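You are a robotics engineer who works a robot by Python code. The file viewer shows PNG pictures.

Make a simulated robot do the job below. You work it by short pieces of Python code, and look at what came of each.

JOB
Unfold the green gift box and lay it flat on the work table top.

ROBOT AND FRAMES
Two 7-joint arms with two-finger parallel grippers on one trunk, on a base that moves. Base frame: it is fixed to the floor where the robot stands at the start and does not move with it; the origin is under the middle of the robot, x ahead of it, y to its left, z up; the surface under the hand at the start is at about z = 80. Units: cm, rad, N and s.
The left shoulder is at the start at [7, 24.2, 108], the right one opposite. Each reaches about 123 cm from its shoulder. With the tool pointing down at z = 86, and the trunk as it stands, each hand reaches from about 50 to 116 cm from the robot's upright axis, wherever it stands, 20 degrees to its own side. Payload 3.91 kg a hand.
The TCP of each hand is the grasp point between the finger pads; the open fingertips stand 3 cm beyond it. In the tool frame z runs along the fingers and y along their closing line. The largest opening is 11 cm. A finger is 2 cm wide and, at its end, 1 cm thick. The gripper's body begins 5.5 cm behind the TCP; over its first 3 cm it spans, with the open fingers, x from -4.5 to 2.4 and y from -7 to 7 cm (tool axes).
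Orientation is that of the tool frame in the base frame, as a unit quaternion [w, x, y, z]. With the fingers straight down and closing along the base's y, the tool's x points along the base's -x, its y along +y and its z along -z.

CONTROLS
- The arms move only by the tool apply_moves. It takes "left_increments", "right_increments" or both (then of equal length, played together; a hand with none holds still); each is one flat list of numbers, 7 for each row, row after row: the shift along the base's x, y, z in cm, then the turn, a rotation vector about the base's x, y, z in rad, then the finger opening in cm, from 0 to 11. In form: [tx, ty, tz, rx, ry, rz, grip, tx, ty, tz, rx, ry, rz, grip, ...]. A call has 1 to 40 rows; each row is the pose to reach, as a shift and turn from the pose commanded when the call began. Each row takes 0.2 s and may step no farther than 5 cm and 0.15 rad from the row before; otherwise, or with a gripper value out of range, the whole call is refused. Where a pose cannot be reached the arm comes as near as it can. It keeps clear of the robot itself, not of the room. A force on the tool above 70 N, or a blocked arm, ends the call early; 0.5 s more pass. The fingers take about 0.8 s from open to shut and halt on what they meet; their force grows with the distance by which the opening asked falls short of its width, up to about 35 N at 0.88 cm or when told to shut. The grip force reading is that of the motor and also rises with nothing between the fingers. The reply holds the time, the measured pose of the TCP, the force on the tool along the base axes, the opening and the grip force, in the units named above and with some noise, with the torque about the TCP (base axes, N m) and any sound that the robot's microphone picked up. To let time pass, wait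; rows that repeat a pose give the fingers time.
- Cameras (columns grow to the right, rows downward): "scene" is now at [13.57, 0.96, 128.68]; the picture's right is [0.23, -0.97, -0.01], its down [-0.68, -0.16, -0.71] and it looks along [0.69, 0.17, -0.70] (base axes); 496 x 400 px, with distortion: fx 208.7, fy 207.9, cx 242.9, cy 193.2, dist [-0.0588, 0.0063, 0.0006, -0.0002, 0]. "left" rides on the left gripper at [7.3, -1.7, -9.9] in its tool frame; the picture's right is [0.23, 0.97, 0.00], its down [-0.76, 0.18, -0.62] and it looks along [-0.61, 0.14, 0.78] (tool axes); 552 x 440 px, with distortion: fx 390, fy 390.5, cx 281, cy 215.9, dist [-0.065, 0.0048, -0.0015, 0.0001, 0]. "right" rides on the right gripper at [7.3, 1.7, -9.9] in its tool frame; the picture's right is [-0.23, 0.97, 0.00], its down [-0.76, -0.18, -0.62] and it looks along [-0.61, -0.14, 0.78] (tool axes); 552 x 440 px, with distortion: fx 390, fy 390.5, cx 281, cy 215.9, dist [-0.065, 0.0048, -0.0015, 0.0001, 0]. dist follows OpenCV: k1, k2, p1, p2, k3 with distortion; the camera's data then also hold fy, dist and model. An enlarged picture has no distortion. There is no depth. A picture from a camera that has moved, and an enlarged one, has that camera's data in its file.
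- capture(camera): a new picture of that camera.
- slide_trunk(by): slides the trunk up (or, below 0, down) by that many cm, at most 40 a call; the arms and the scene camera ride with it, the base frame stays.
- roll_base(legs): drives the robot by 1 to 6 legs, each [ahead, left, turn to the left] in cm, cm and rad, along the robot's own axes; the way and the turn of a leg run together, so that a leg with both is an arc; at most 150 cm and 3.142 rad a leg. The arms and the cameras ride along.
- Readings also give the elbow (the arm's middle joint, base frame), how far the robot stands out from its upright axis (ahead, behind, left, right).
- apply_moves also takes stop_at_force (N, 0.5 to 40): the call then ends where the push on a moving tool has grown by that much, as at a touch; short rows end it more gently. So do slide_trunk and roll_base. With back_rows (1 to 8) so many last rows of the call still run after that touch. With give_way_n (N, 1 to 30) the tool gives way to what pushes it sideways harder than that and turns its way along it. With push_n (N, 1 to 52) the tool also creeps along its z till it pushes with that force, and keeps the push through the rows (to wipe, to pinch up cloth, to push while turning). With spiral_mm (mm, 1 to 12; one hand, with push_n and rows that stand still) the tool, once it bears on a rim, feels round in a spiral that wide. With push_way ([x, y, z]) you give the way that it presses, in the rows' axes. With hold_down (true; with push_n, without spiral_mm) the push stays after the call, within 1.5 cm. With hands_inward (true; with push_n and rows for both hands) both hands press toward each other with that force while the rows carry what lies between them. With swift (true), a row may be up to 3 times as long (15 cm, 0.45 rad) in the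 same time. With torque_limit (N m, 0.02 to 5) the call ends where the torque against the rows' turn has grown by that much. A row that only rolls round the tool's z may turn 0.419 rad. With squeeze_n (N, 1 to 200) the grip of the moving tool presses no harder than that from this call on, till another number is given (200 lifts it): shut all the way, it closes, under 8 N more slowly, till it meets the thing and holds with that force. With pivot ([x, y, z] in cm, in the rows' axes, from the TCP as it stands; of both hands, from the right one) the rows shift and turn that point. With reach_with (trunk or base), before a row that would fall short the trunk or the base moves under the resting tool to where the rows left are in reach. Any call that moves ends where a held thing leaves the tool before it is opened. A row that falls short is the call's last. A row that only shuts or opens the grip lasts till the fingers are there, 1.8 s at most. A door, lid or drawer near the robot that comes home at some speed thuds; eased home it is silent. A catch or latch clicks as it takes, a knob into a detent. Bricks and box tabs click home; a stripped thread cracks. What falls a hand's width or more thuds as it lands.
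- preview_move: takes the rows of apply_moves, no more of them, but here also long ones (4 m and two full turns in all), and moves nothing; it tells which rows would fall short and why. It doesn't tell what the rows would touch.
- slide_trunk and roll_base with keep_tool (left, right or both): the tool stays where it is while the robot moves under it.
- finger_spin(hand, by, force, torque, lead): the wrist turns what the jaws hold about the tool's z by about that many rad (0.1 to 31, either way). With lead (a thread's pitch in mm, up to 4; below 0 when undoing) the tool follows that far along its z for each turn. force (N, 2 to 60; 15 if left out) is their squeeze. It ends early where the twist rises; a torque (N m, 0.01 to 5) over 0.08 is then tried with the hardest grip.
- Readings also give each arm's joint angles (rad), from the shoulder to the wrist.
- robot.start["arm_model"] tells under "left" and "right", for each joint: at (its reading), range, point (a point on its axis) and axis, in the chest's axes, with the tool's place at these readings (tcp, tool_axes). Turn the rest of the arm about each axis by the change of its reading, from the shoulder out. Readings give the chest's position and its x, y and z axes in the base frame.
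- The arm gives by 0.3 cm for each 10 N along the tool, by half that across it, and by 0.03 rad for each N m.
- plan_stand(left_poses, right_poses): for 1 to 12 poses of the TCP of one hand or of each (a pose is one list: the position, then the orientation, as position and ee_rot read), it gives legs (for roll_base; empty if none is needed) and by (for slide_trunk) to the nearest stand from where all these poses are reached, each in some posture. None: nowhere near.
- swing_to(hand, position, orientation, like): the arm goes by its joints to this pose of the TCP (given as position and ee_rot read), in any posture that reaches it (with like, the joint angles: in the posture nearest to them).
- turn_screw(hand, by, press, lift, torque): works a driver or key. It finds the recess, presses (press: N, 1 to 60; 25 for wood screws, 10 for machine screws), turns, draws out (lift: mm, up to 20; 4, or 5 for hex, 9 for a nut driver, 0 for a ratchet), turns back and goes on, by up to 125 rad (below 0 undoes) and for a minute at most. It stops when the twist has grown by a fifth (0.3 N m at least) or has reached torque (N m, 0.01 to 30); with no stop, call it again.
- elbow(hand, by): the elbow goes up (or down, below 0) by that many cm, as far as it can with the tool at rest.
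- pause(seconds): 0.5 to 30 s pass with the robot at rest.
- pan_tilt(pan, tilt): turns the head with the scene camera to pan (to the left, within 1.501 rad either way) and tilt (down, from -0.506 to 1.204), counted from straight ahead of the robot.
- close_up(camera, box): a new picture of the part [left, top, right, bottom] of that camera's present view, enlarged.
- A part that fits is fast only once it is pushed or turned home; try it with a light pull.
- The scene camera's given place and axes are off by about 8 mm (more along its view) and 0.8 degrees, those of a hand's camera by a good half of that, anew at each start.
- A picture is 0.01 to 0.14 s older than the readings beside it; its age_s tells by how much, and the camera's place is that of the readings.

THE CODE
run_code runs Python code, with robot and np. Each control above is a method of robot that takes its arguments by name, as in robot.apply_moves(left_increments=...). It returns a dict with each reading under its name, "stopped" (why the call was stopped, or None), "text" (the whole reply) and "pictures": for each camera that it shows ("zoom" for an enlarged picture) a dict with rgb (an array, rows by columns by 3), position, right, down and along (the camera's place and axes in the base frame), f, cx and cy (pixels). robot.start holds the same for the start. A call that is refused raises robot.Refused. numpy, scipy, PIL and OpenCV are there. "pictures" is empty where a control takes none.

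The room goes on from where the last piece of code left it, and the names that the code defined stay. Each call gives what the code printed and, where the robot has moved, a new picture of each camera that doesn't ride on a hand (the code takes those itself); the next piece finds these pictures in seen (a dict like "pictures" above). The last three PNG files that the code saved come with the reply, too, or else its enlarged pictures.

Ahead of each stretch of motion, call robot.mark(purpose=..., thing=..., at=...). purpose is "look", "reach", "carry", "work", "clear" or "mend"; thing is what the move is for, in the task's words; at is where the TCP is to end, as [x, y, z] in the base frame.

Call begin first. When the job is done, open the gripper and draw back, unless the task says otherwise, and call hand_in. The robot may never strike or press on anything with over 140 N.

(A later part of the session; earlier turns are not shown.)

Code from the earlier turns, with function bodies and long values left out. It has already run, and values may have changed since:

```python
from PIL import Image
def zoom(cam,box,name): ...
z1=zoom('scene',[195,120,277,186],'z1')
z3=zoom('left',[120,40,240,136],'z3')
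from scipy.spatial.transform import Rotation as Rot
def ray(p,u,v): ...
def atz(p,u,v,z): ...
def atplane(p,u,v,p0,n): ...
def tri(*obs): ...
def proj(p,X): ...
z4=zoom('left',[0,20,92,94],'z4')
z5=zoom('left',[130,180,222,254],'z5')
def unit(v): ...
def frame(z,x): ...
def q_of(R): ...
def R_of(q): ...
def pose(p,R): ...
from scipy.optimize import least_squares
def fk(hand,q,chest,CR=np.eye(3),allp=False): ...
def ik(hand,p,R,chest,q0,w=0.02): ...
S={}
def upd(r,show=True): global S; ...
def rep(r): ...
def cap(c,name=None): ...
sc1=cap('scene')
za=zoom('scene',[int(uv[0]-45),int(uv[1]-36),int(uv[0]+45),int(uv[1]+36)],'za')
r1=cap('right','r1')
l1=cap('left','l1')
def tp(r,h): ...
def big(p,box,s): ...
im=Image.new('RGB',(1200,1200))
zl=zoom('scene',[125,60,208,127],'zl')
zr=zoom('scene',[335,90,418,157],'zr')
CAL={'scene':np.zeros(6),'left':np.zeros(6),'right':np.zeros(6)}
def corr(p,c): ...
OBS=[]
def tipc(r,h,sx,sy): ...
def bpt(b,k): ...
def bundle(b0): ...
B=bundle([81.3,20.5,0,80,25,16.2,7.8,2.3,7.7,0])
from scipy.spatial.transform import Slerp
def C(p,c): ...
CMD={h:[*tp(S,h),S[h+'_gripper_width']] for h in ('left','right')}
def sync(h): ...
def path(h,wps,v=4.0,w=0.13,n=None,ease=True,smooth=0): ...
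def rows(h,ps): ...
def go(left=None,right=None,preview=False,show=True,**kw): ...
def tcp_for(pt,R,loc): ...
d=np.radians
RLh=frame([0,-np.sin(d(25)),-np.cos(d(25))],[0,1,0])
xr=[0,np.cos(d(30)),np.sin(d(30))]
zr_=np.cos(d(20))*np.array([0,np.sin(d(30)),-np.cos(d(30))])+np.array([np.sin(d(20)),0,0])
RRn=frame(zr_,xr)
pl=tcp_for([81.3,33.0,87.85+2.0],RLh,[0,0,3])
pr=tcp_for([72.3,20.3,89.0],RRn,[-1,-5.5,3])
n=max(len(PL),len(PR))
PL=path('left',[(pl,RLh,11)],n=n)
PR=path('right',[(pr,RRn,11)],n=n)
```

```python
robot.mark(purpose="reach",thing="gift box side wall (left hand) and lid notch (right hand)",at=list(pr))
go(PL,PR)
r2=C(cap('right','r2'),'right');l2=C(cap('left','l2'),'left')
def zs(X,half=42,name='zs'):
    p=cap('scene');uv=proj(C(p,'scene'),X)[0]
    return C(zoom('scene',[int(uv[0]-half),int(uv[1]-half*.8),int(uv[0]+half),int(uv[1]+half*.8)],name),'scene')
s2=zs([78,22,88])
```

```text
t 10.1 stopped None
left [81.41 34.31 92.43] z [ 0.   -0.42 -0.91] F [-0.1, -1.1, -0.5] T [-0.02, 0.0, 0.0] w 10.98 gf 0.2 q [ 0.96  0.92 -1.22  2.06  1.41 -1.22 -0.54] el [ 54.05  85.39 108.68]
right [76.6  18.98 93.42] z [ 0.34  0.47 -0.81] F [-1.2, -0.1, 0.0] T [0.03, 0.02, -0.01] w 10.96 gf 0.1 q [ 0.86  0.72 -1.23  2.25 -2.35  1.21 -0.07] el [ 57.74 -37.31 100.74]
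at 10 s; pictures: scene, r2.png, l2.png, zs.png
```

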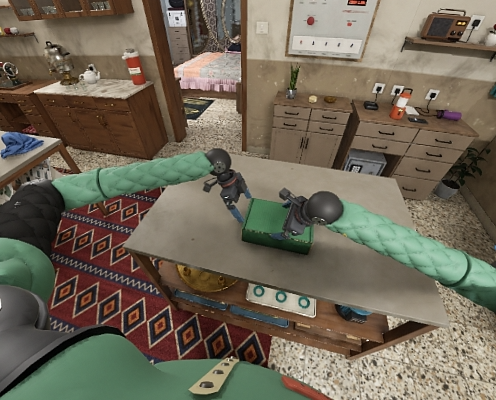

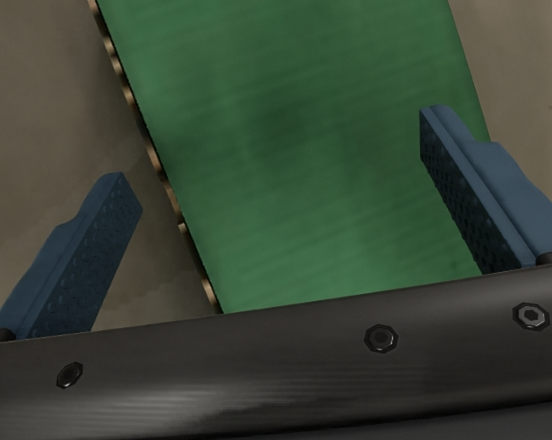

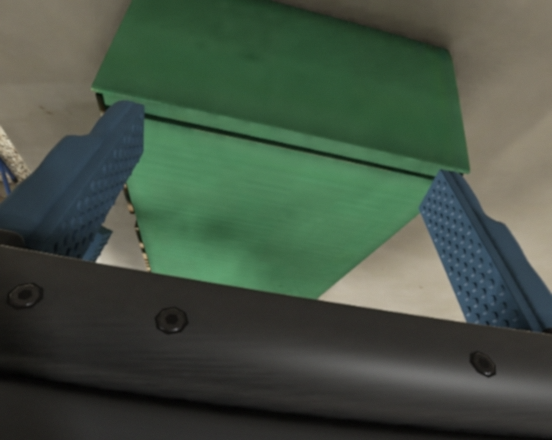

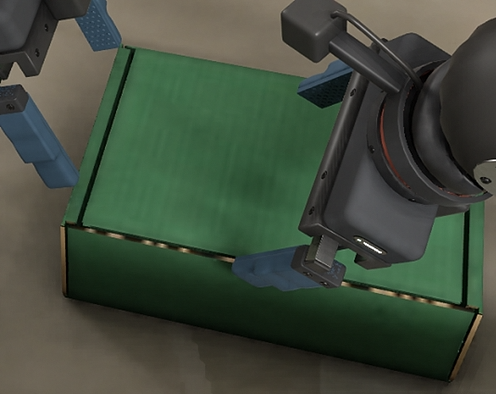

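```python
from PIL import ImageDraw
def overlay(p,pts,name,box=None,s=2):
    if box is None: box=(0,0,p['rgb'].shape[1],p['rgb'].shape[0])
    im=big(p,box,s);dr=ImageDraw.Draw(im)
    for k,X in pts.items():
        u,v=(proj(p,X)[0]+.5-box[:2])*s
        dr.ellipse([u-3,v-3,u+3,v+3],outline='red');dr.text((u+5,v-5),str(k),fill='yellow')
    im.save(name+'.png')
pts={k:bpt(B,k) for k in ('FLT','FRT','BLT','BRT','NL','NR','FLB','BLB','FRB')}
pts['nb']=[73.28,20.42,86.66];pts['nli']=bpt(B,'NL')+[.3,0,0];pts['nri']=bpt(B,'NR')+[.3,0,0]
for h in ('left','right'):
    for sx in (1,-1):
        for sy in (1,-1): pts[h[0]+str(sx)+str(sy)]=tipc(S,h,sx,sy)
zr2=C(zoom('right',[100,140,220,260],'tmp'),'right')
overlay(zr2,pts,'o1');overlay(l2,pts,'o2');overlay(s2,pts,'o3')
```

```text
at 10 s; pictures: o1.png, o2.png, o3.png
```

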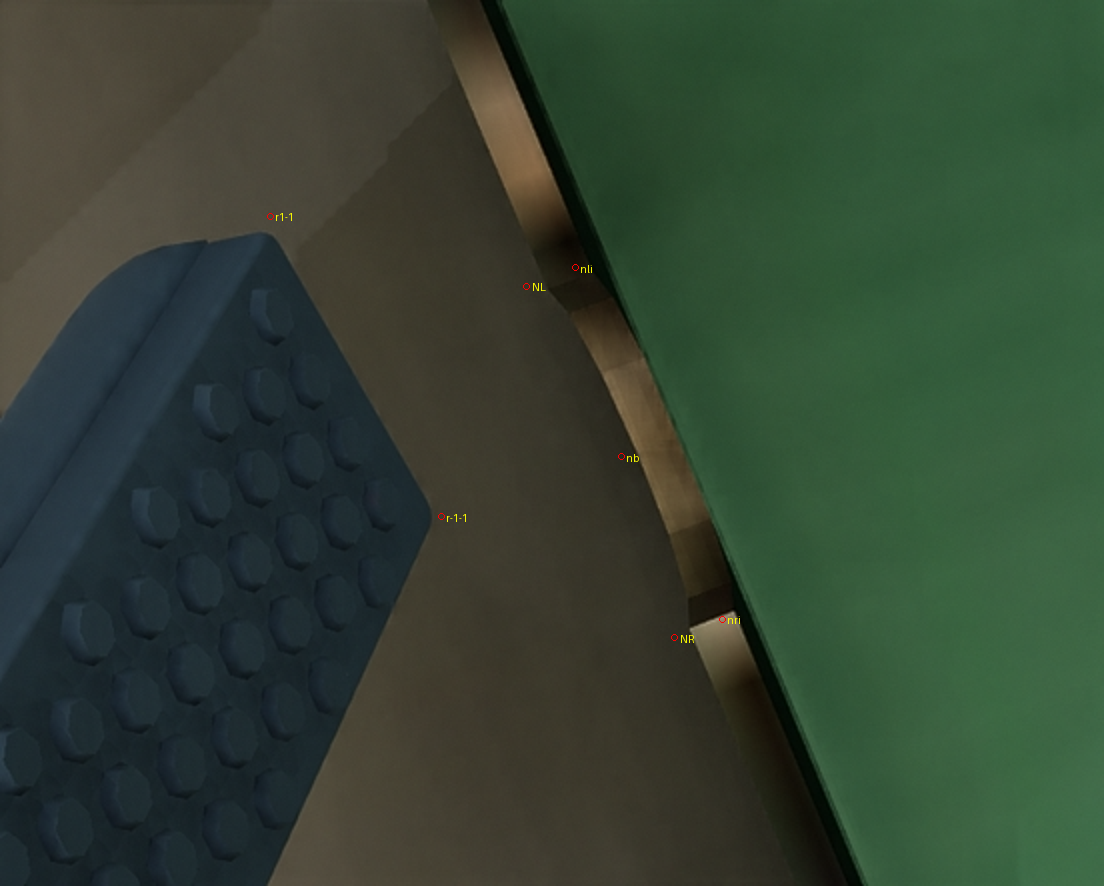

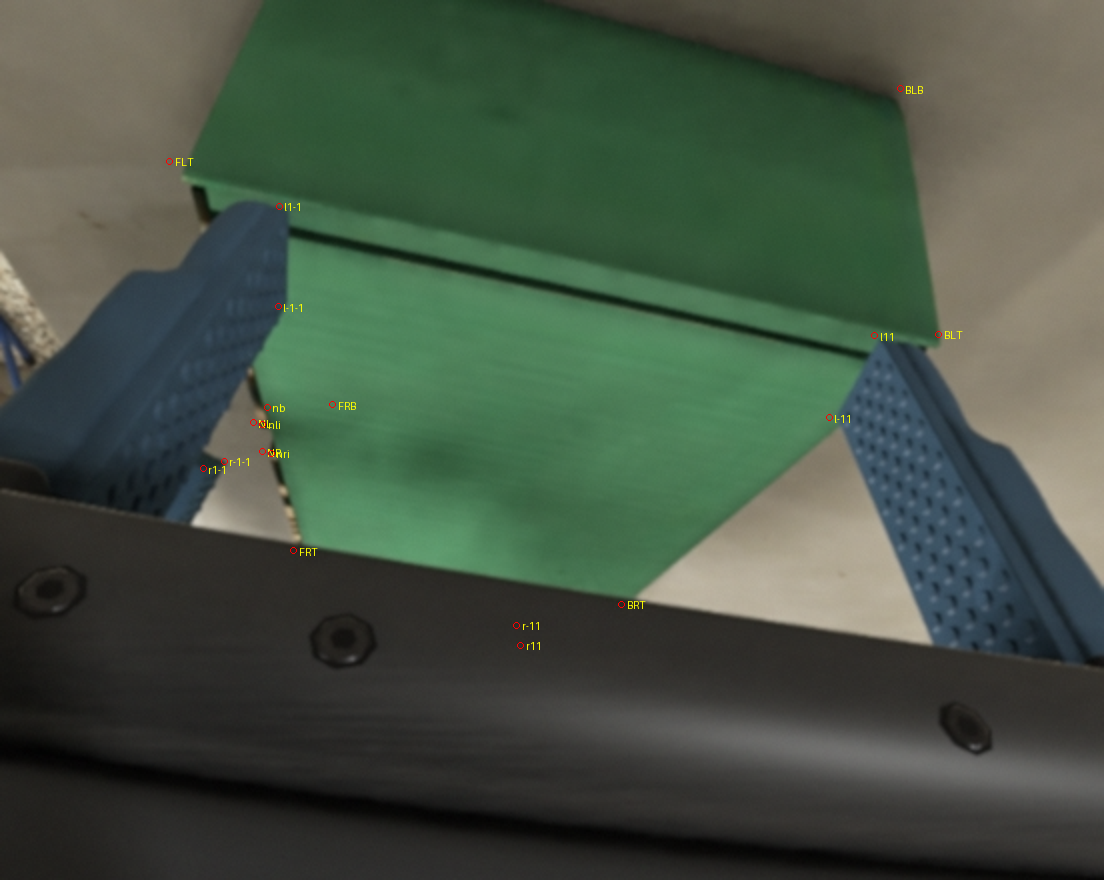

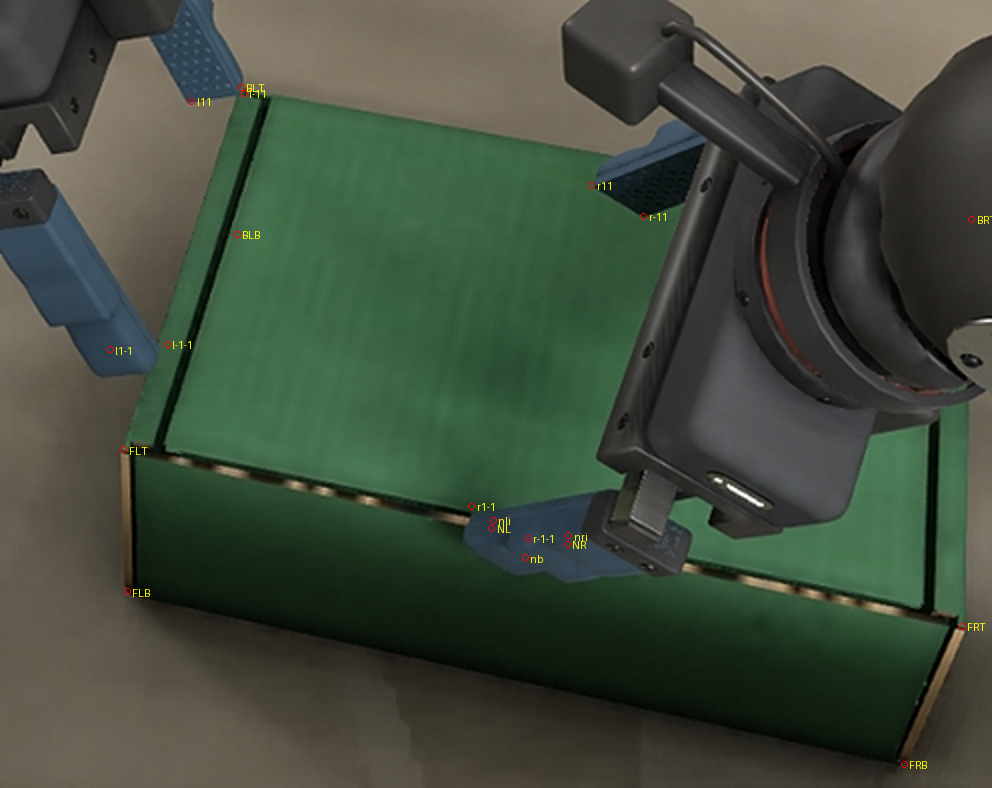

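```python
def raw(p,c):  # undo calibration
    M2=np.stack([p['right'],p['down'],p['along']],1);M=M2@Rot.from_rotvec(CAL[c][3:]).as_matrix().T
    q=dict(p);q['position']=p['position']-M@CAL[c][:3];q['right'],q['down'],q['along']=M.T;return q
l2r,zr2r,s2r,r2r=raw(l2,'left'),raw(zr2,'right'),raw(s2,'scene'),raw(r2,'right')
for k,uv in dict(FLT=(183/2-.5,179/2-.5),BLT=(940/2-.5,347/2-.5),BLB=(900/2-.5,101/2-.5)).items(): OBS.append(('left',l2r,uv,k,1.5))
for k,uv in dict(NL=(551/2-.5,291/2-.5),NR=(691/2-.5,628/2-.5)).items(): OBS.append(('right',zr2r,uv,k,4))
for (sx,sy),uv in {(1,1):(191/2,102/2),(-1,1):(245/2,92/2)}.items(): OBS.append(('scene',s2r,uv,tipc(S,'left',sx,sy),2))
for (sx,sy),uv in {(1,1):(592/2,185/2),(-1,1):(646/2,219/2)}.items(): OBS.append(('scene',s2r,uv,tipc(S,'right',sx,sy),2))
B=bundle(B)
for k in ('FLT','FRT','BLT','BRT','NL','NR'): print(k,bpt(B,k))
```

```text
[ 1.4 -0.5  1.3  1.4  0.1 -0.3 -0.7  0.6  0.5 -0.8  1.1  0.4 -0.3 -1.  -0.3  0.4  0.3  0.2  0.6 -0.5 -1.4 -0.  -0.6  0.2 -0.2 -0.8  0.8  0.8  0.8
 -0.5 -0.1 -0.6 -0.  -0.8 -0.8  0.2  0.1 -0.9  0.  -0.1  0.1  0.1 -0.2  0.6  1.  -0.5  0.5 -0.8  0.6  0.2 -0.1 -0.5  0.1  0.3  0.8 -0.1  0.5  0.8
  0.3  0.5 -0.6  1.9  0.6 -0.9 -1.6 -0.9 -0.4  0.4  0.5  1.   0.2  0.4 -1.7 -1.7 -0.2 -0.5  0.9 -1.  -0.5 -0.2 -0.   0.9 -0.5  0.6 -0.9  1.1 -0.6
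  0.6 -1.1  0.  -0.7  0.2  0.2  0.3 -0.6 -0.8 -0.8 -0.4  0.3 -0.8 -1.8 -1.4  1.2 -0.9  1.6 -0.5  0.6 -0.5]
{'scene': [-0.34, 0.085, 0.148, 0.003, -0.006, -0.008], 'left': [-0.295, -0.142, 0.113, -0.005, -0.011, -0.008], 'right': [0.421, -0.316, 0.544, -0.003, 0.003, -0.003]}
[81.32, 20.284, -0.01, 80.18, 24.786, 15.927, 7.852, 2.208, 7.727, 0.002] [0.04 0.04 0.   0.09 0.06 0.07 0.08 0.04 0.11 0.05]
FLT [73.48 32.76 88.03]
FRT [73.23  7.97 88.03]
BLT [89.41 32.6  88.03]
BRT [89.16  7.81 88.03]
NL [73.37 21.47 87.91]
NR [73.35 19.26 87.91]
at 10 s; pictures: none, as the robot has not moved
```

```python
pl=tcp_for([81.3,32.9,88.25],RLh,[0,0,3])
pr=tcp_for([72.7,19.85,87.45],RRn,[-1,-5.5,3])
robot.mark(purpose="reach",thing="gift box side wall (left hand) and lid notch (right hand)",at=list(pr))
go(path('left',[(pl,RLh,11)],n=3),path('right',[(pr,RRn,11)],n=3))
print(tipc(S,'right',-1,-1),tipc(S,'left',0,-1),tipc(S,'left',0,1))
robot.mark(purpose="work",thing="hold the gift box down by its side wall",at=list(pl-[0,0,.3]))
go(path('left',[(None,None,11)],n=5),push_n=18,push_way=[0,0,-1],hold_down=True)
print(S['text'])
print(tipc(S,'right',-1,-1),tipc(S,'left',0,-1),tipc(S,'left',0,1))
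l3=C(cap('left','l3'),'left');zr3=C(zoom('right',[80,130,220,250],'zr3'),'right');s3=zs([78,22,88])
```

```text
t 11.3 stopped None
left [81.37 34.21 90.89] z [ 0.   -0.42 -0.91] F [-0.9, -0.3, 0.1] T [0.01, 0.0, -0.01] w 10.98 gf 0.0 q [ 0.94  0.92 -1.22  2.05  1.39 -1.21 -0.55] el [ 54.3   84.83 107.9 ]
right [76.98 18.41 91.86] z [ 0.34  0.47 -0.81] F [0.9, 0.1, 0.4] T [0.04, 0.0, -0.01] w 10.96 gf 0.1 q [ 0.84  0.73 -1.23  2.24 -2.37  1.19 -0.08] el [ 57.69 -37.42 100.09]
[72.87 19.89 87.28] [75.89 32.94 88.15] [86.87 32.96 88.18]
t 12.5 stopped None
left [81.41 34.29 90.44] z [-0.   -0.43 -0.9 ] F [1.2, 0.6, 18.7] T [-0.28, 0.31, -0.01] w 10.97 gf 0.2 q [ 0.94  0.92 -1.22  2.04  1.41 -1.2  -0.56] el [ 54.04  85.3  108.02]
right [76.9  18.44 91.91] z [ 0.34  0.47 -0.81] F [0.5, 0.6, 0.3] T [0.0, 0.02, -0.03] w 10.96 gf 0.0 q [ 0.84  0.73 -1.23  2.23 -2.37  1.19 -0.08] el [ 57.59 -37.49 100.56]
t: 12.5
left_position: [81.41, 34.29, 90.44]
left_ee_rot: [0.155, 0.689, 0.691, -0.156]
left_force: [1.2, 0.6, 18.7]
left_mean force: [0.56, 0.79, 13.9]
left_still pressing with: 18
left_torque: [-0.28, 0.31, -0.01]
left_gripper_width: 10.97
left_finger_force: 0.2
left_joint angles: [0.937, 0.916, -1.22, 2.04, 1.405, -1.199, -0.562]
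left_elbow: [54.04, 85.3, 108.02]
right_position: [76.9, 18.44, 91.91]
right_ee_rot: [-0.062, 0.703, 0.642, 0.301]
right_force: [0.5, 0.6, 0.3]
right_mean force: [0.05, -0.35, -0.05]
right_torque: [0.0, 0.02, -0.03]
right_gripper_width: 10.96
right_finger_force: 0.0
right_joint angles: [0.841, 0.726, -1.23, 2.232, -2.365, 1.185, -0.082]
right_elbow: [57.59, -37.49, 100.56]
left joints allow a turn about the tool's z of: [2.443, -3.84]
trunk travel left (down, up): [-72.4, 21.6]
robot x, y, heading: [17.73, 19.77, 0.003]
stands out: [70.8, 27.1, 73.0, 67.4]
chest position: [17.29, 18.76, 128.11]
chest axes: [[1.0, 0.0033, 0.0028], [-0.0033, 1.0, 0.0091], [-0.0028, -0.0091, 1.0]]
head pan, tilt: [0.234, 0.78]
[72.79 19.92 87.33] [75.92 32.99 87.74] [86.89 33.02 87.72]
at 13 s; pictures: scene, l3.png, zr3.png, zs.png
```

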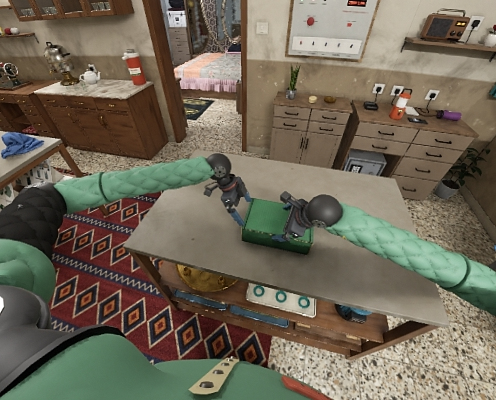

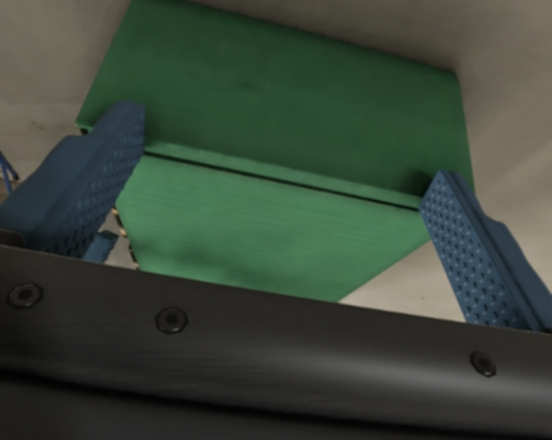

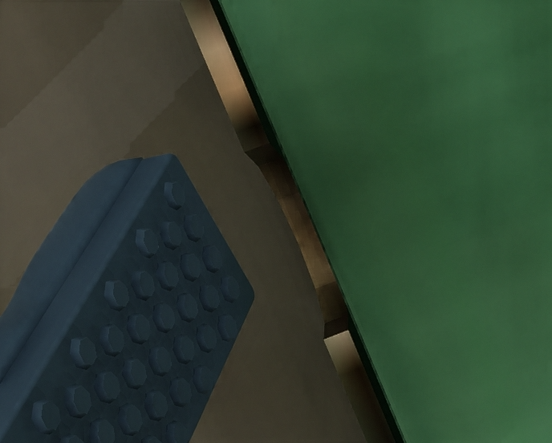

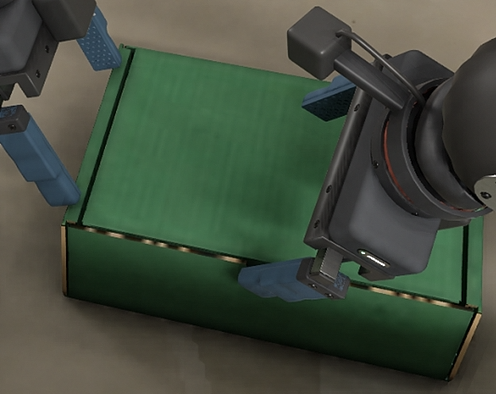

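```python
p0=CMD['right'][0].copy()
robot.mark(purpose="reach",thing="lid's tuck flap in the notch",at=list(p0+[1.1,0,0]))
go(right=[[p0+[.25*i,0,-0.05],RRn,11] for i in range(1,8)],stop_at_force=4)
print(tipc(S,'right',-1,-1))
zr3=C(zoom('right',[80,130,220,250],'zr3'),'right');zl3=C(zoom('left',[60,190,160,280],'zl3'),'left');s3=zs([78,22,88])
```

```text
t 14.5 stopped stopped in row 7 (right hand): the force on the tool changed by as much as was asked; the commanded pose now lies on the row's line, as far along as the tool got
left [81.41 34.29 90.44] z [-0.   -0.43 -0.9 ] F [0.2, 1.0, 18.1] T [-0.26, 0.29, 0.01] w 10.97 gf 0.1 q [ 0.94  0.92 -1.22  2.04  1.41 -1.2  -0.56] el [ 54.04  85.3  108.02]
right [78.12 18.47 91.98] z [ 0.34  0.48 -0.81] F [0.4, -0.9, -0.3] T [0.01, 0.02, -0.02] w 10.96 gf 0.2 q [ 0.85  0.72 -1.23  2.21 -2.34  1.18 -0.1 ] el [ 57.55 -37.43 100.49]
[73.98 19.95 87.43]
at 14 s; pictures: scene, zr3.png, zl3.png, zs.png
```

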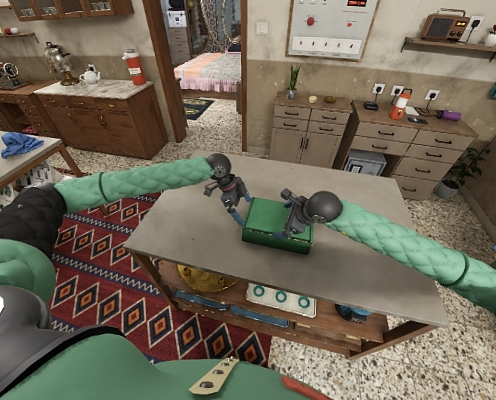

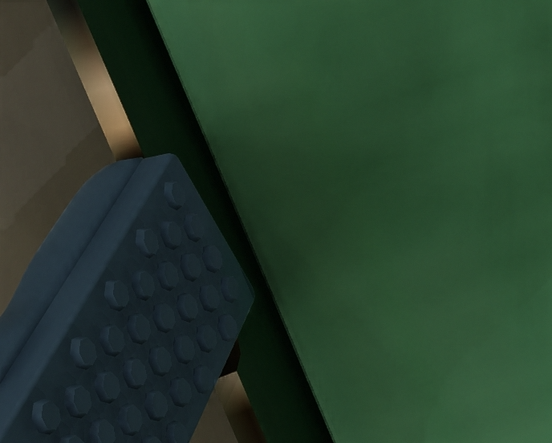

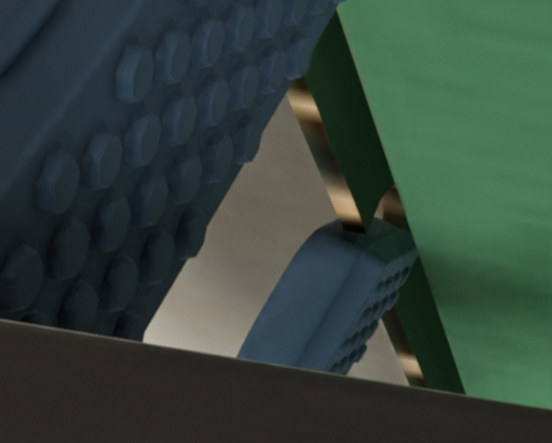

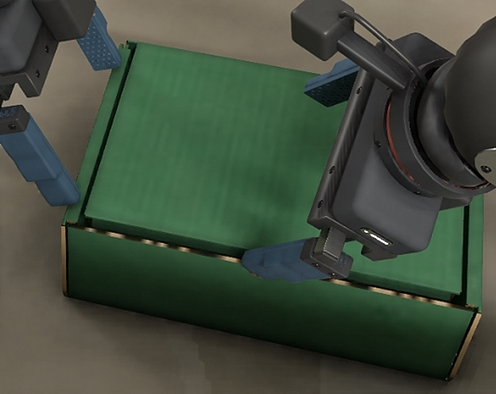

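```python
for uv in [(147,0),(333,443)]: print('lid edge r',atz(zr3,*uv,87.8))
print('wall r',atz(zr3,117,161,87.75),atz(zr3,142,155,87.75),atz(zr3,217,378,87.75),atz(zr3,238,372,87.75))
for uv in [(337,10),(464,393)]: print('lid edge l',atz(zl3,*uv,87.8))
print(atz(zl3,343,231,87.75),atz(zl3,365,233,87.75))
for uv in [(85,215),(137,42),(461,293)]: print(atz(s3,*uv,87.8))
Image.fromarray(s3['rgb']).resize((1488,1182),Image.BICUBIC).save('s.png')
l3=C(cap('left'),'left');big(l3,(0,0,552,440),2).save('l3.png')
zb=C(zoom('left',[400,130,500,230],'zb'),'left')
```

```text
lid edge r [74.37 23.25 87.8 ]
lid edge r [74.31 18.19 87.8 ]
wall r [73.43 21.82 87.75] [73.69 21.79 87.75] [73.46 19.31 87.75] [73.69 19.29 87.75]
lid edge l [74.1  27.23 87.8 ]
lid edge l [73.9  13.69 87.8 ]
[73.05 20.47 87.75] [73.34 20.55 87.75]
[74.55 31.62 87.8 ]
[90.   31.61 87.8 ]
[74.38  9.04 87.8 ]
at 14 s; pictures: s.png, l3.png, zb.png
```

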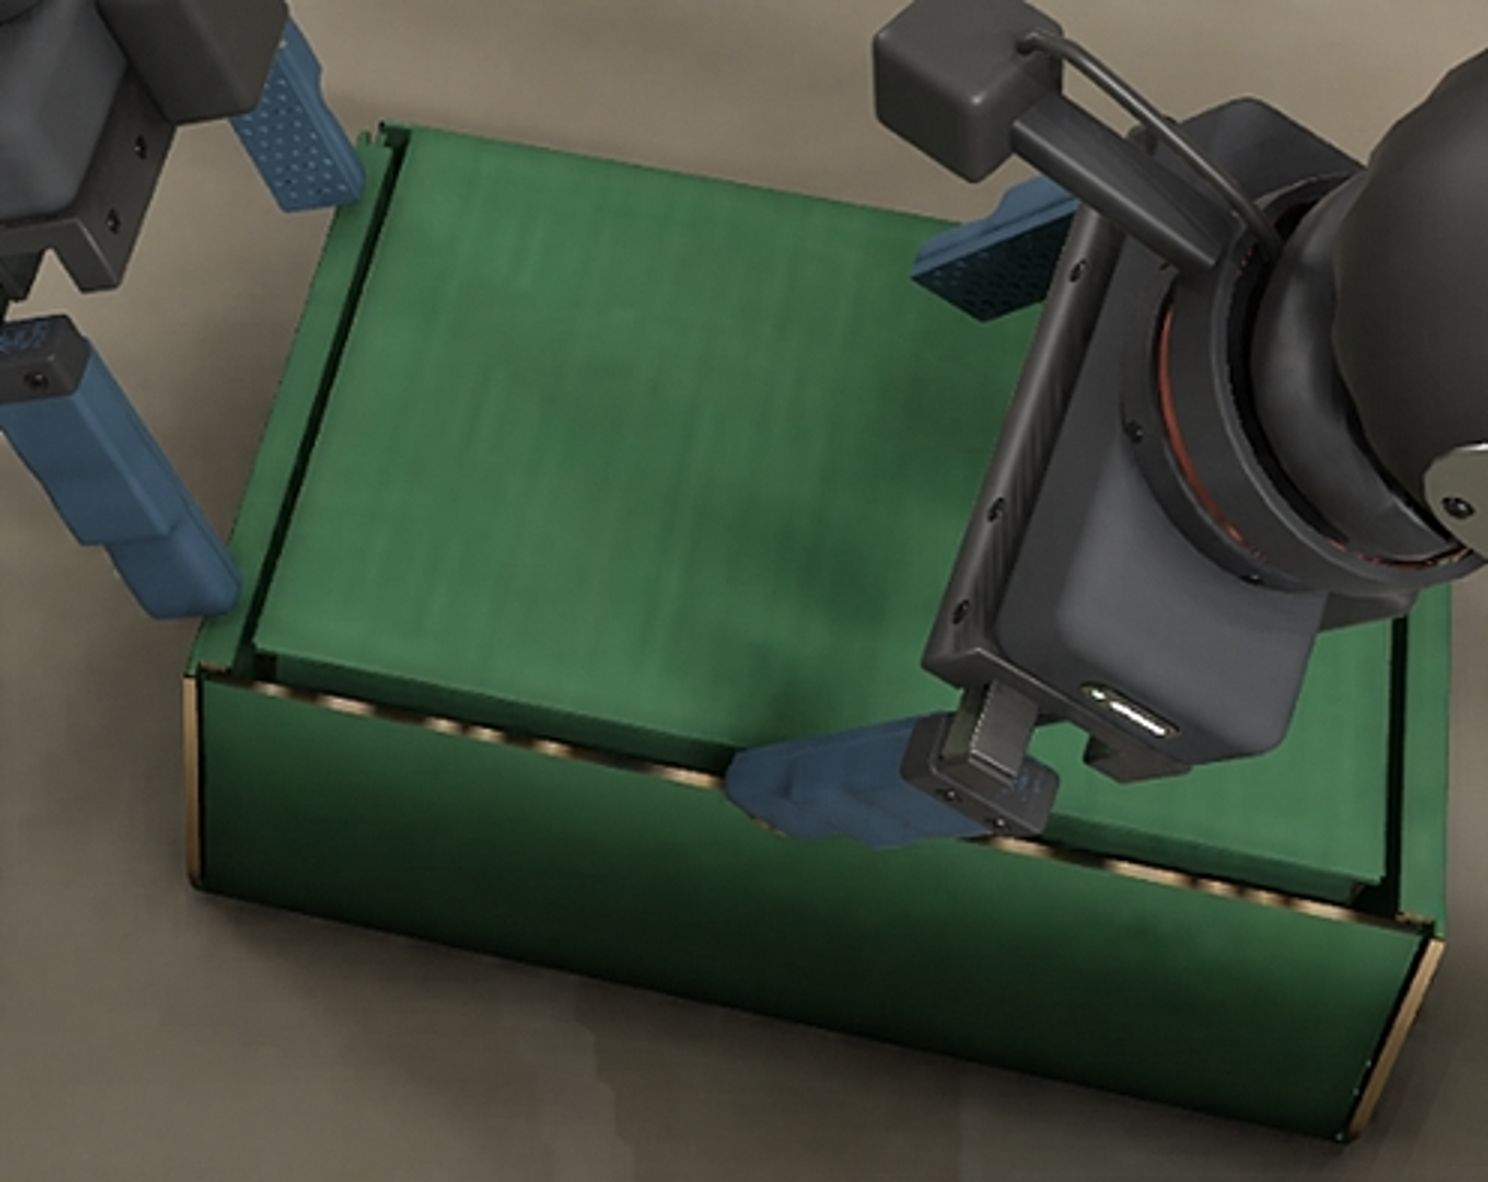

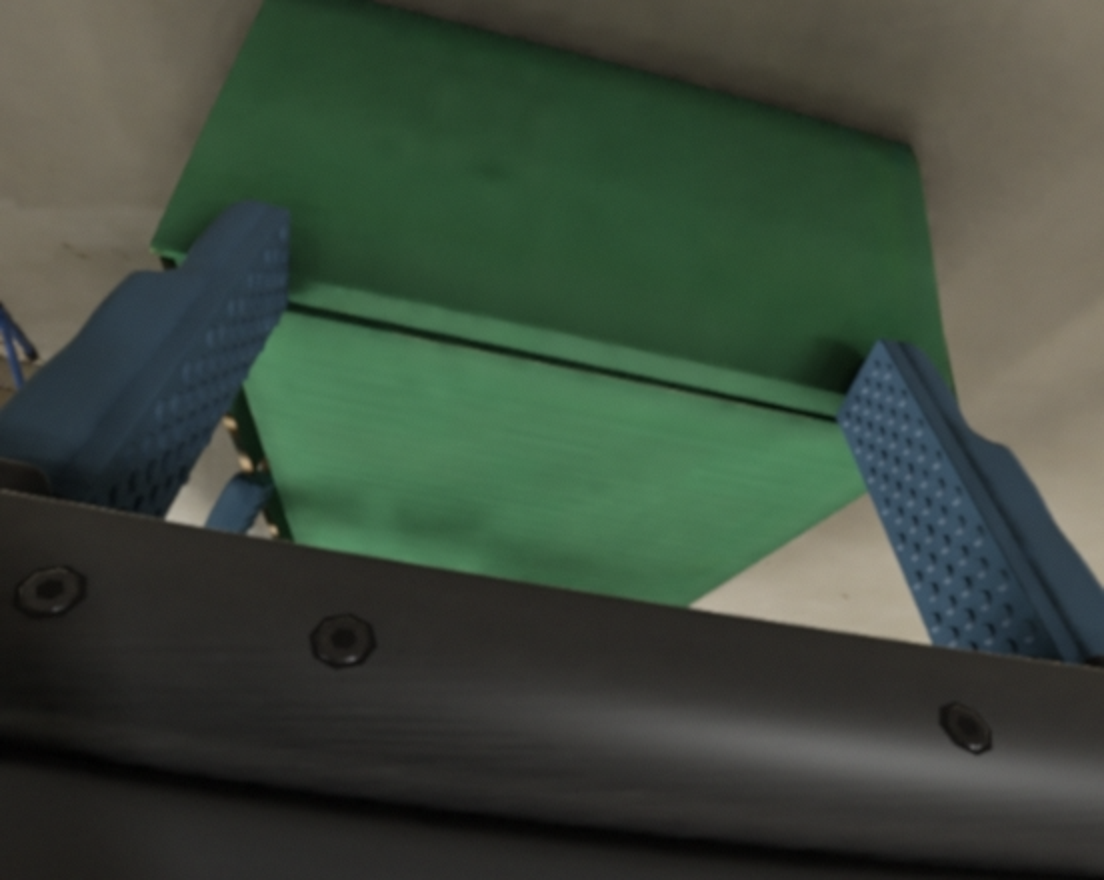

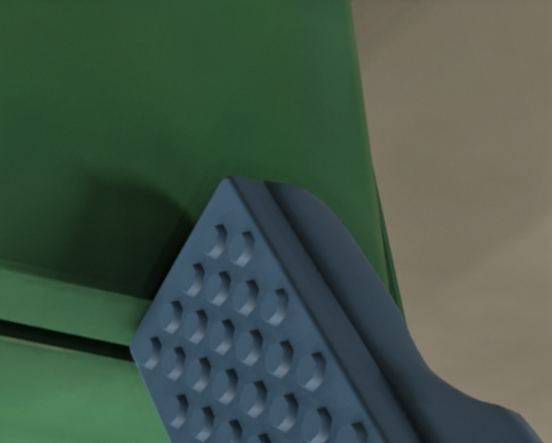

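```python
p0=CMD['right'][0].copy()
robot.mark(purpose="work",thing="lift the gift box lid",at=list(p0+[.6,0,2.5]))
dz=[0,0,0,0,.15,.4,.7,1.1,1.5,2.0,2.5]
go(right=[[p0+[0,0,z],RRn,11] for z in dz],push_n=5,push_way=[1,0,0])
print(tipc(S,'right',-1,-1))
r3=C(cap('right','r3'),'right');l3=C(cap('left','l3'),'left');s3=zs([78,22,88])
```

```text
t 17.1 stopped None
left [81.41 34.29 90.44] z [-0.   -0.43 -0.9 ] F [0.3, 1.1, 18.3] T [-0.28, 0.27, 0.06] w 10.97 gf 0.0 q [ 0.94  0.92 -1.22  2.04  1.4  -1.2  -0.56] el [ 54.04  85.3  108.02]
right [78.68 18.44 94.48] z [ 0.35  0.47 -0.81] F [-0.3, 0.2, -0.5] T [0.04, 0.0, -0.03] w 10.96 gf 0.1 q [ 0.88  0.71 -1.21  2.22 -2.31  1.22 -0.09] el [ 58.96 -36.98 101.59]
[74.58 19.92 89.9 ]
at 17 s; pictures: scene, r3.png, l3.png, zs.png
```

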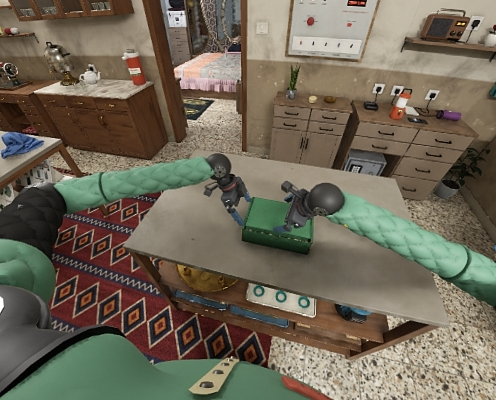

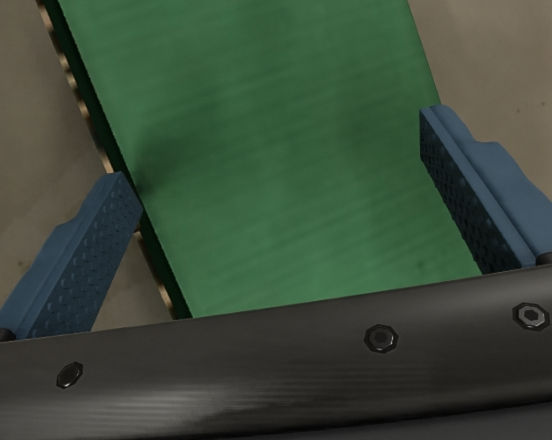

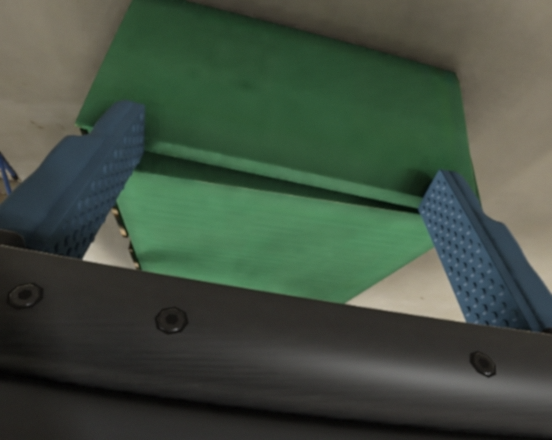

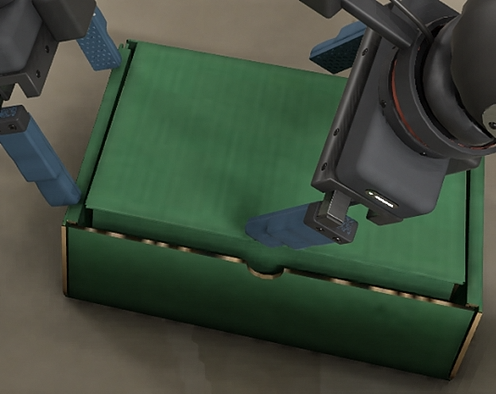

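```python
def line2(pa,a1,a2,pb,b1,b2):
    """intersect two view planes of a 3D line; returns point,dir"""
    oa,d1=ray(pa,*a1);_,d2=ray(pa,*a2);na=unit(np.cross(d1,d2))
    ob,d1=ray(pb,*b1);_,d2=ray(pb,*b2);nb=unit(np.cross(d1,d2))
    dr=unit(np.cross(na,nb));X=np.linalg.solve(np.array([na,nb,dr]),[na@oa,nb@ob,dr@[80,20.3,88]])
    return X,dr
print(line2(s3,(86,204),(466,284),r3,(62,0),(192,316)))
print(atplane(s3,86,204,[0,31.62,0],[0,1,0]),atplane(s3,466,284,[0,9.04,0],[0,1,0]))
Image.fromarray(s3['rgb']).resize((1488,1182),Image.BICUBIC).save('s.png')
zr3=C(zoom('right',[60,110,240,290],'zr3'),'right');zl3=C(zoom('left',[80,130,240,290],'zl3'),'left')
```

```text
(array([74.55, 20.4 , 88.75]), array([ 0.02,  1.  , -0.01]))
[74.78 31.62 88.64] [74.13  9.04 89.12]
at 17 s; pictures: s.png, zr3.png, zl3.png
```

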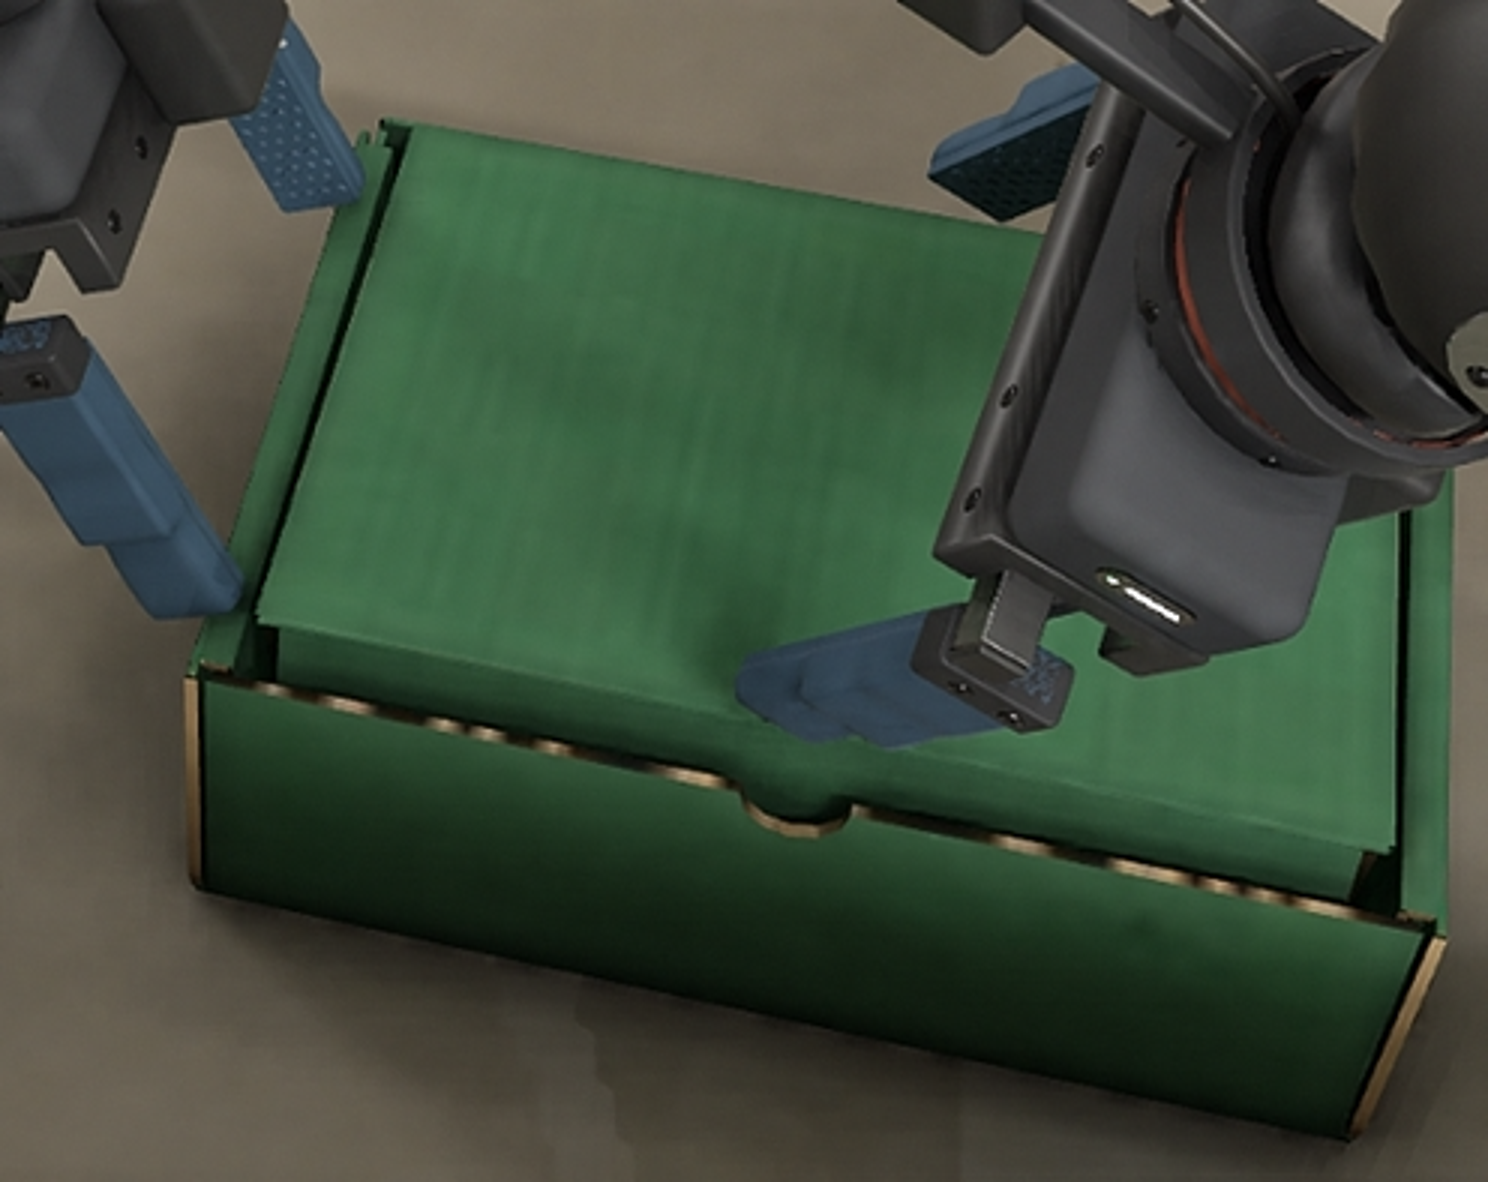

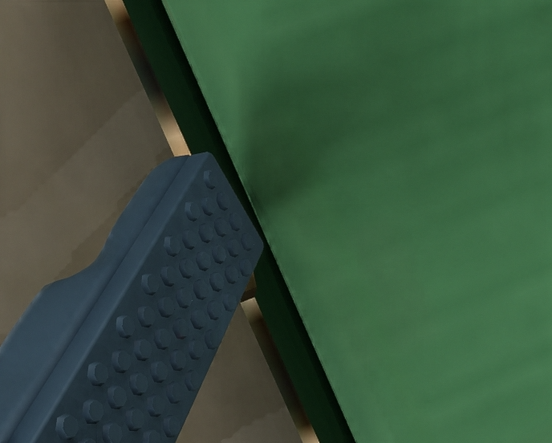

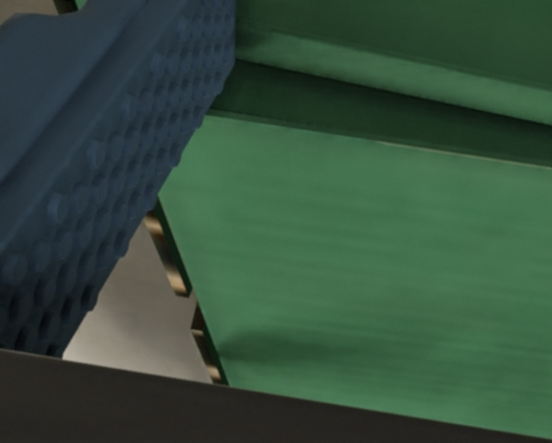

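```python
loc=[-1,-5.5,3]
robot.mark(purpose="mend",thing="lid's tuck flap, take it again",at=list(tcp_for([74.1,19.85,87.7],RRn,loc)))
go(right=[[tcp_for(p,RRn,loc),RRn,11] for p in ([73.9,19.85,89.4],[73.7,19.85,88.3],[74.05,19.85,87.75])])
print(tipc(S,'right',-1,-1))
HG=np.array([89.95,0,87.75])
def arc_pose(p0,R0,loc,dth,frac,hinge=HG,axis=[0,1,0]):
    Rr=Rot.from_rotvec(np.array(axis)*dth);R=Rot.from_rotvec(np.array(axis)*dth*frac)*R0
    return [tcp_for(hinge+Rr.apply(np.array(p0)-hinge),R,loc),R,11]
c0=np.array([74.05,19.85,87.75])
ths=[0,0,0,0,.7,2,4]+list(np.arange(6.5,35,2.5))+[36,37]
ps=[arc_pose(c0,RRn,loc,d(t),.35) for t in ths]
robot.mark(purpose="work",thing="lift the gift box lid",at=list(ps[-1][0]))
go(right=ps,push_n=6,push_way=[np.cos(d(15)),0,-np.sin(d(15))],hold_down=True)
print(tipc(S,'right',-1,-1));print([l for l in S['text'].split('\n') if 'press' in l or 'mean' in l])
r3=C(cap('right','r3'),'right');l3=C(cap('left','l3'),'left');s3=zs([80,22,92],50)
```

```text
t 18.1 stopped None
left [81.41 34.29 90.44] z [-0.   -0.43 -0.9 ] F [0.8, 0.1, 17.1] T [-0.35, 0.34, 0.06] w 10.97 gf 0.1 q [ 0.94  0.92 -1.22  2.04  1.4  -1.2  -0.56] el [ 54.04  85.3  108.02]
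right [78.19 18.37 92.36] z [ 0.35  0.47 -0.81] F [0.6, 0.3, 1.0] T [0.02, 0.01, -0.01] w 10.96 gf 0.1 q [ 0.85  0.72 -1.22  2.21 -2.35  1.19 -0.1 ] el [ 57.78 -36.89 100.44]
[74.09 19.85 87.78]
t 22.8 stopped None
left [81.43 34.3  90.43] z [ 0.   -0.43 -0.9 ] F [1.5, 0.8, 17.8] T [-0.33, 0.3, 0.25] w 10.98 gf 0.0 q [ 0.94  0.92 -1.22  2.04  1.4  -1.2  -0.55] el [ 53.92  84.93 107.95]
right [ 82.94  18.39 100.58] z [ 0.15  0.47 -0.87] F [-0.8, -1.0, 0.3] T [0.0, 0.0, -0.04] w 10.96 gf 0.0 q [ 0.99  0.67 -1.13  2.1  -1.95  1.33 -0.13] el [ 63.24 -34.92 105.08]
[77.91 19.88 97.04]
['left_still pressing with: 18', 'right_still pressing with: 6']
at 23 s; pictures: scene, r3.png, l3.png, zs.png
```

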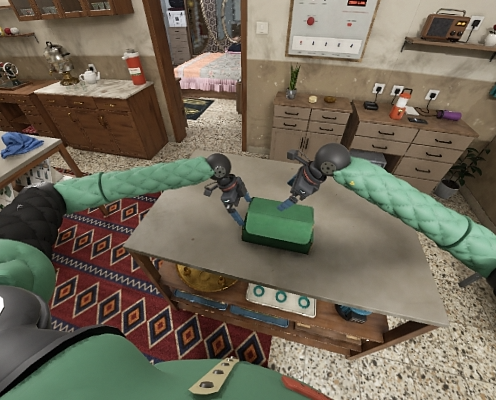

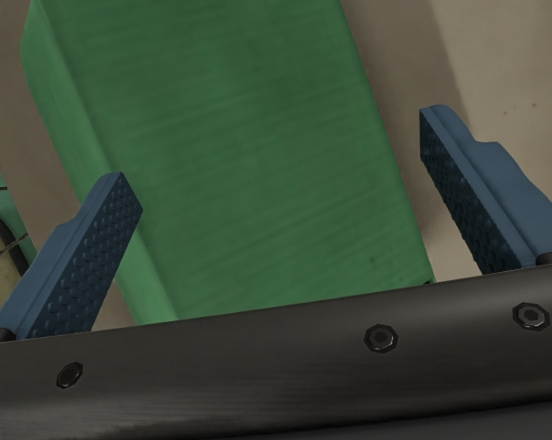

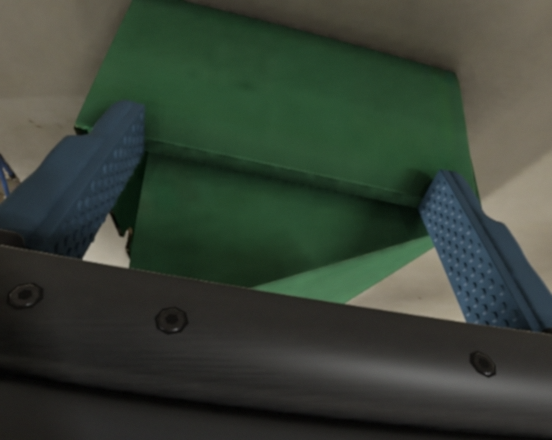

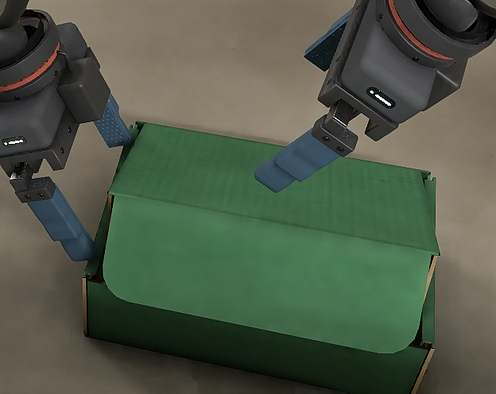

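```python
print('crease',line2(s3,(109,194),(439,253),r3,(33,0),(176,318)))
print('tip',line2(s3,(130,302),(395,353),r3,(24,65),(133,324)))
print(atplane(s3,109,194,[0,31.62,0],[0,1,0]),atplane(s3,439,253,[0,9.04,0],[0,1,0]))
Image.fromarray(s3['rgb']).resize((1488,1182),Image.BICUBIC).save('s.png')
zl3=C(zoom('left',[60,110,260,290],'zl3'),'left')
r=robot.pause(seconds=0.5) if False else None
print(S['text'])
```

```text
crease (array([76.05, 20.24, 94.72]), array([-0.01,  1.  ,  0.  ]))
tip (array([71.14, 20.43, 89.57]), array([ 0.01,  1.  , -0.03]))
[76.82 31.62 93.66] [76.34  9.04 94.51]
t: 22.8
left_position: [81.43, 34.3, 90.43]
left_ee_rot: [0.156, 0.686, 0.693, -0.157]
left_force: [1.5, 0.8, 17.8]
left_still pressing with: 18
left_torque: [-0.33, 0.3, 0.25]
left_gripper_width: 10.98
left_finger_force: 0.0
left_joint angles: [0.935, 0.916, -1.22, 2.044, 1.4, -1.197, -0.552]
left_elbow: [53.92, 84.93, 107.95]
right_position: [82.94, 18.39, 100.58]
right_ee_rot: [-0.132, 0.734, 0.629, 0.218]
right_force: [-0.8, -1.0, 0.3]
right_still pressing with: 6
right_torque: [0.0, 0.0, -0.04]
right_gripper_width: 10.96
right_finger_force: 0.0
right_joint angles: [0.995, 0.667, -1.126, 2.096, -1.95, 1.333, -0.134]
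right_elbow: [63.24, -34.92, 105.08]
right joints allow a turn about the tool's z of: [3.491, -2.967]
trunk travel left (down, up): [-72.5, 21.5]
robot x, y, heading: [17.73, 19.77, 0.003]
stands out: [72.2, 27.0, 73.0, 65.2]
chest position: [17.46, 18.75, 128.08]
chest axes: [[1.0, 0.0033, 0.0022], [-0.0033, 1.0, 0.009], [-0.0021, -0.009, 1.0]]
head pan, tilt: [0.234, 0.78]
at 23 s; pictures: s.png, zl3.png
```

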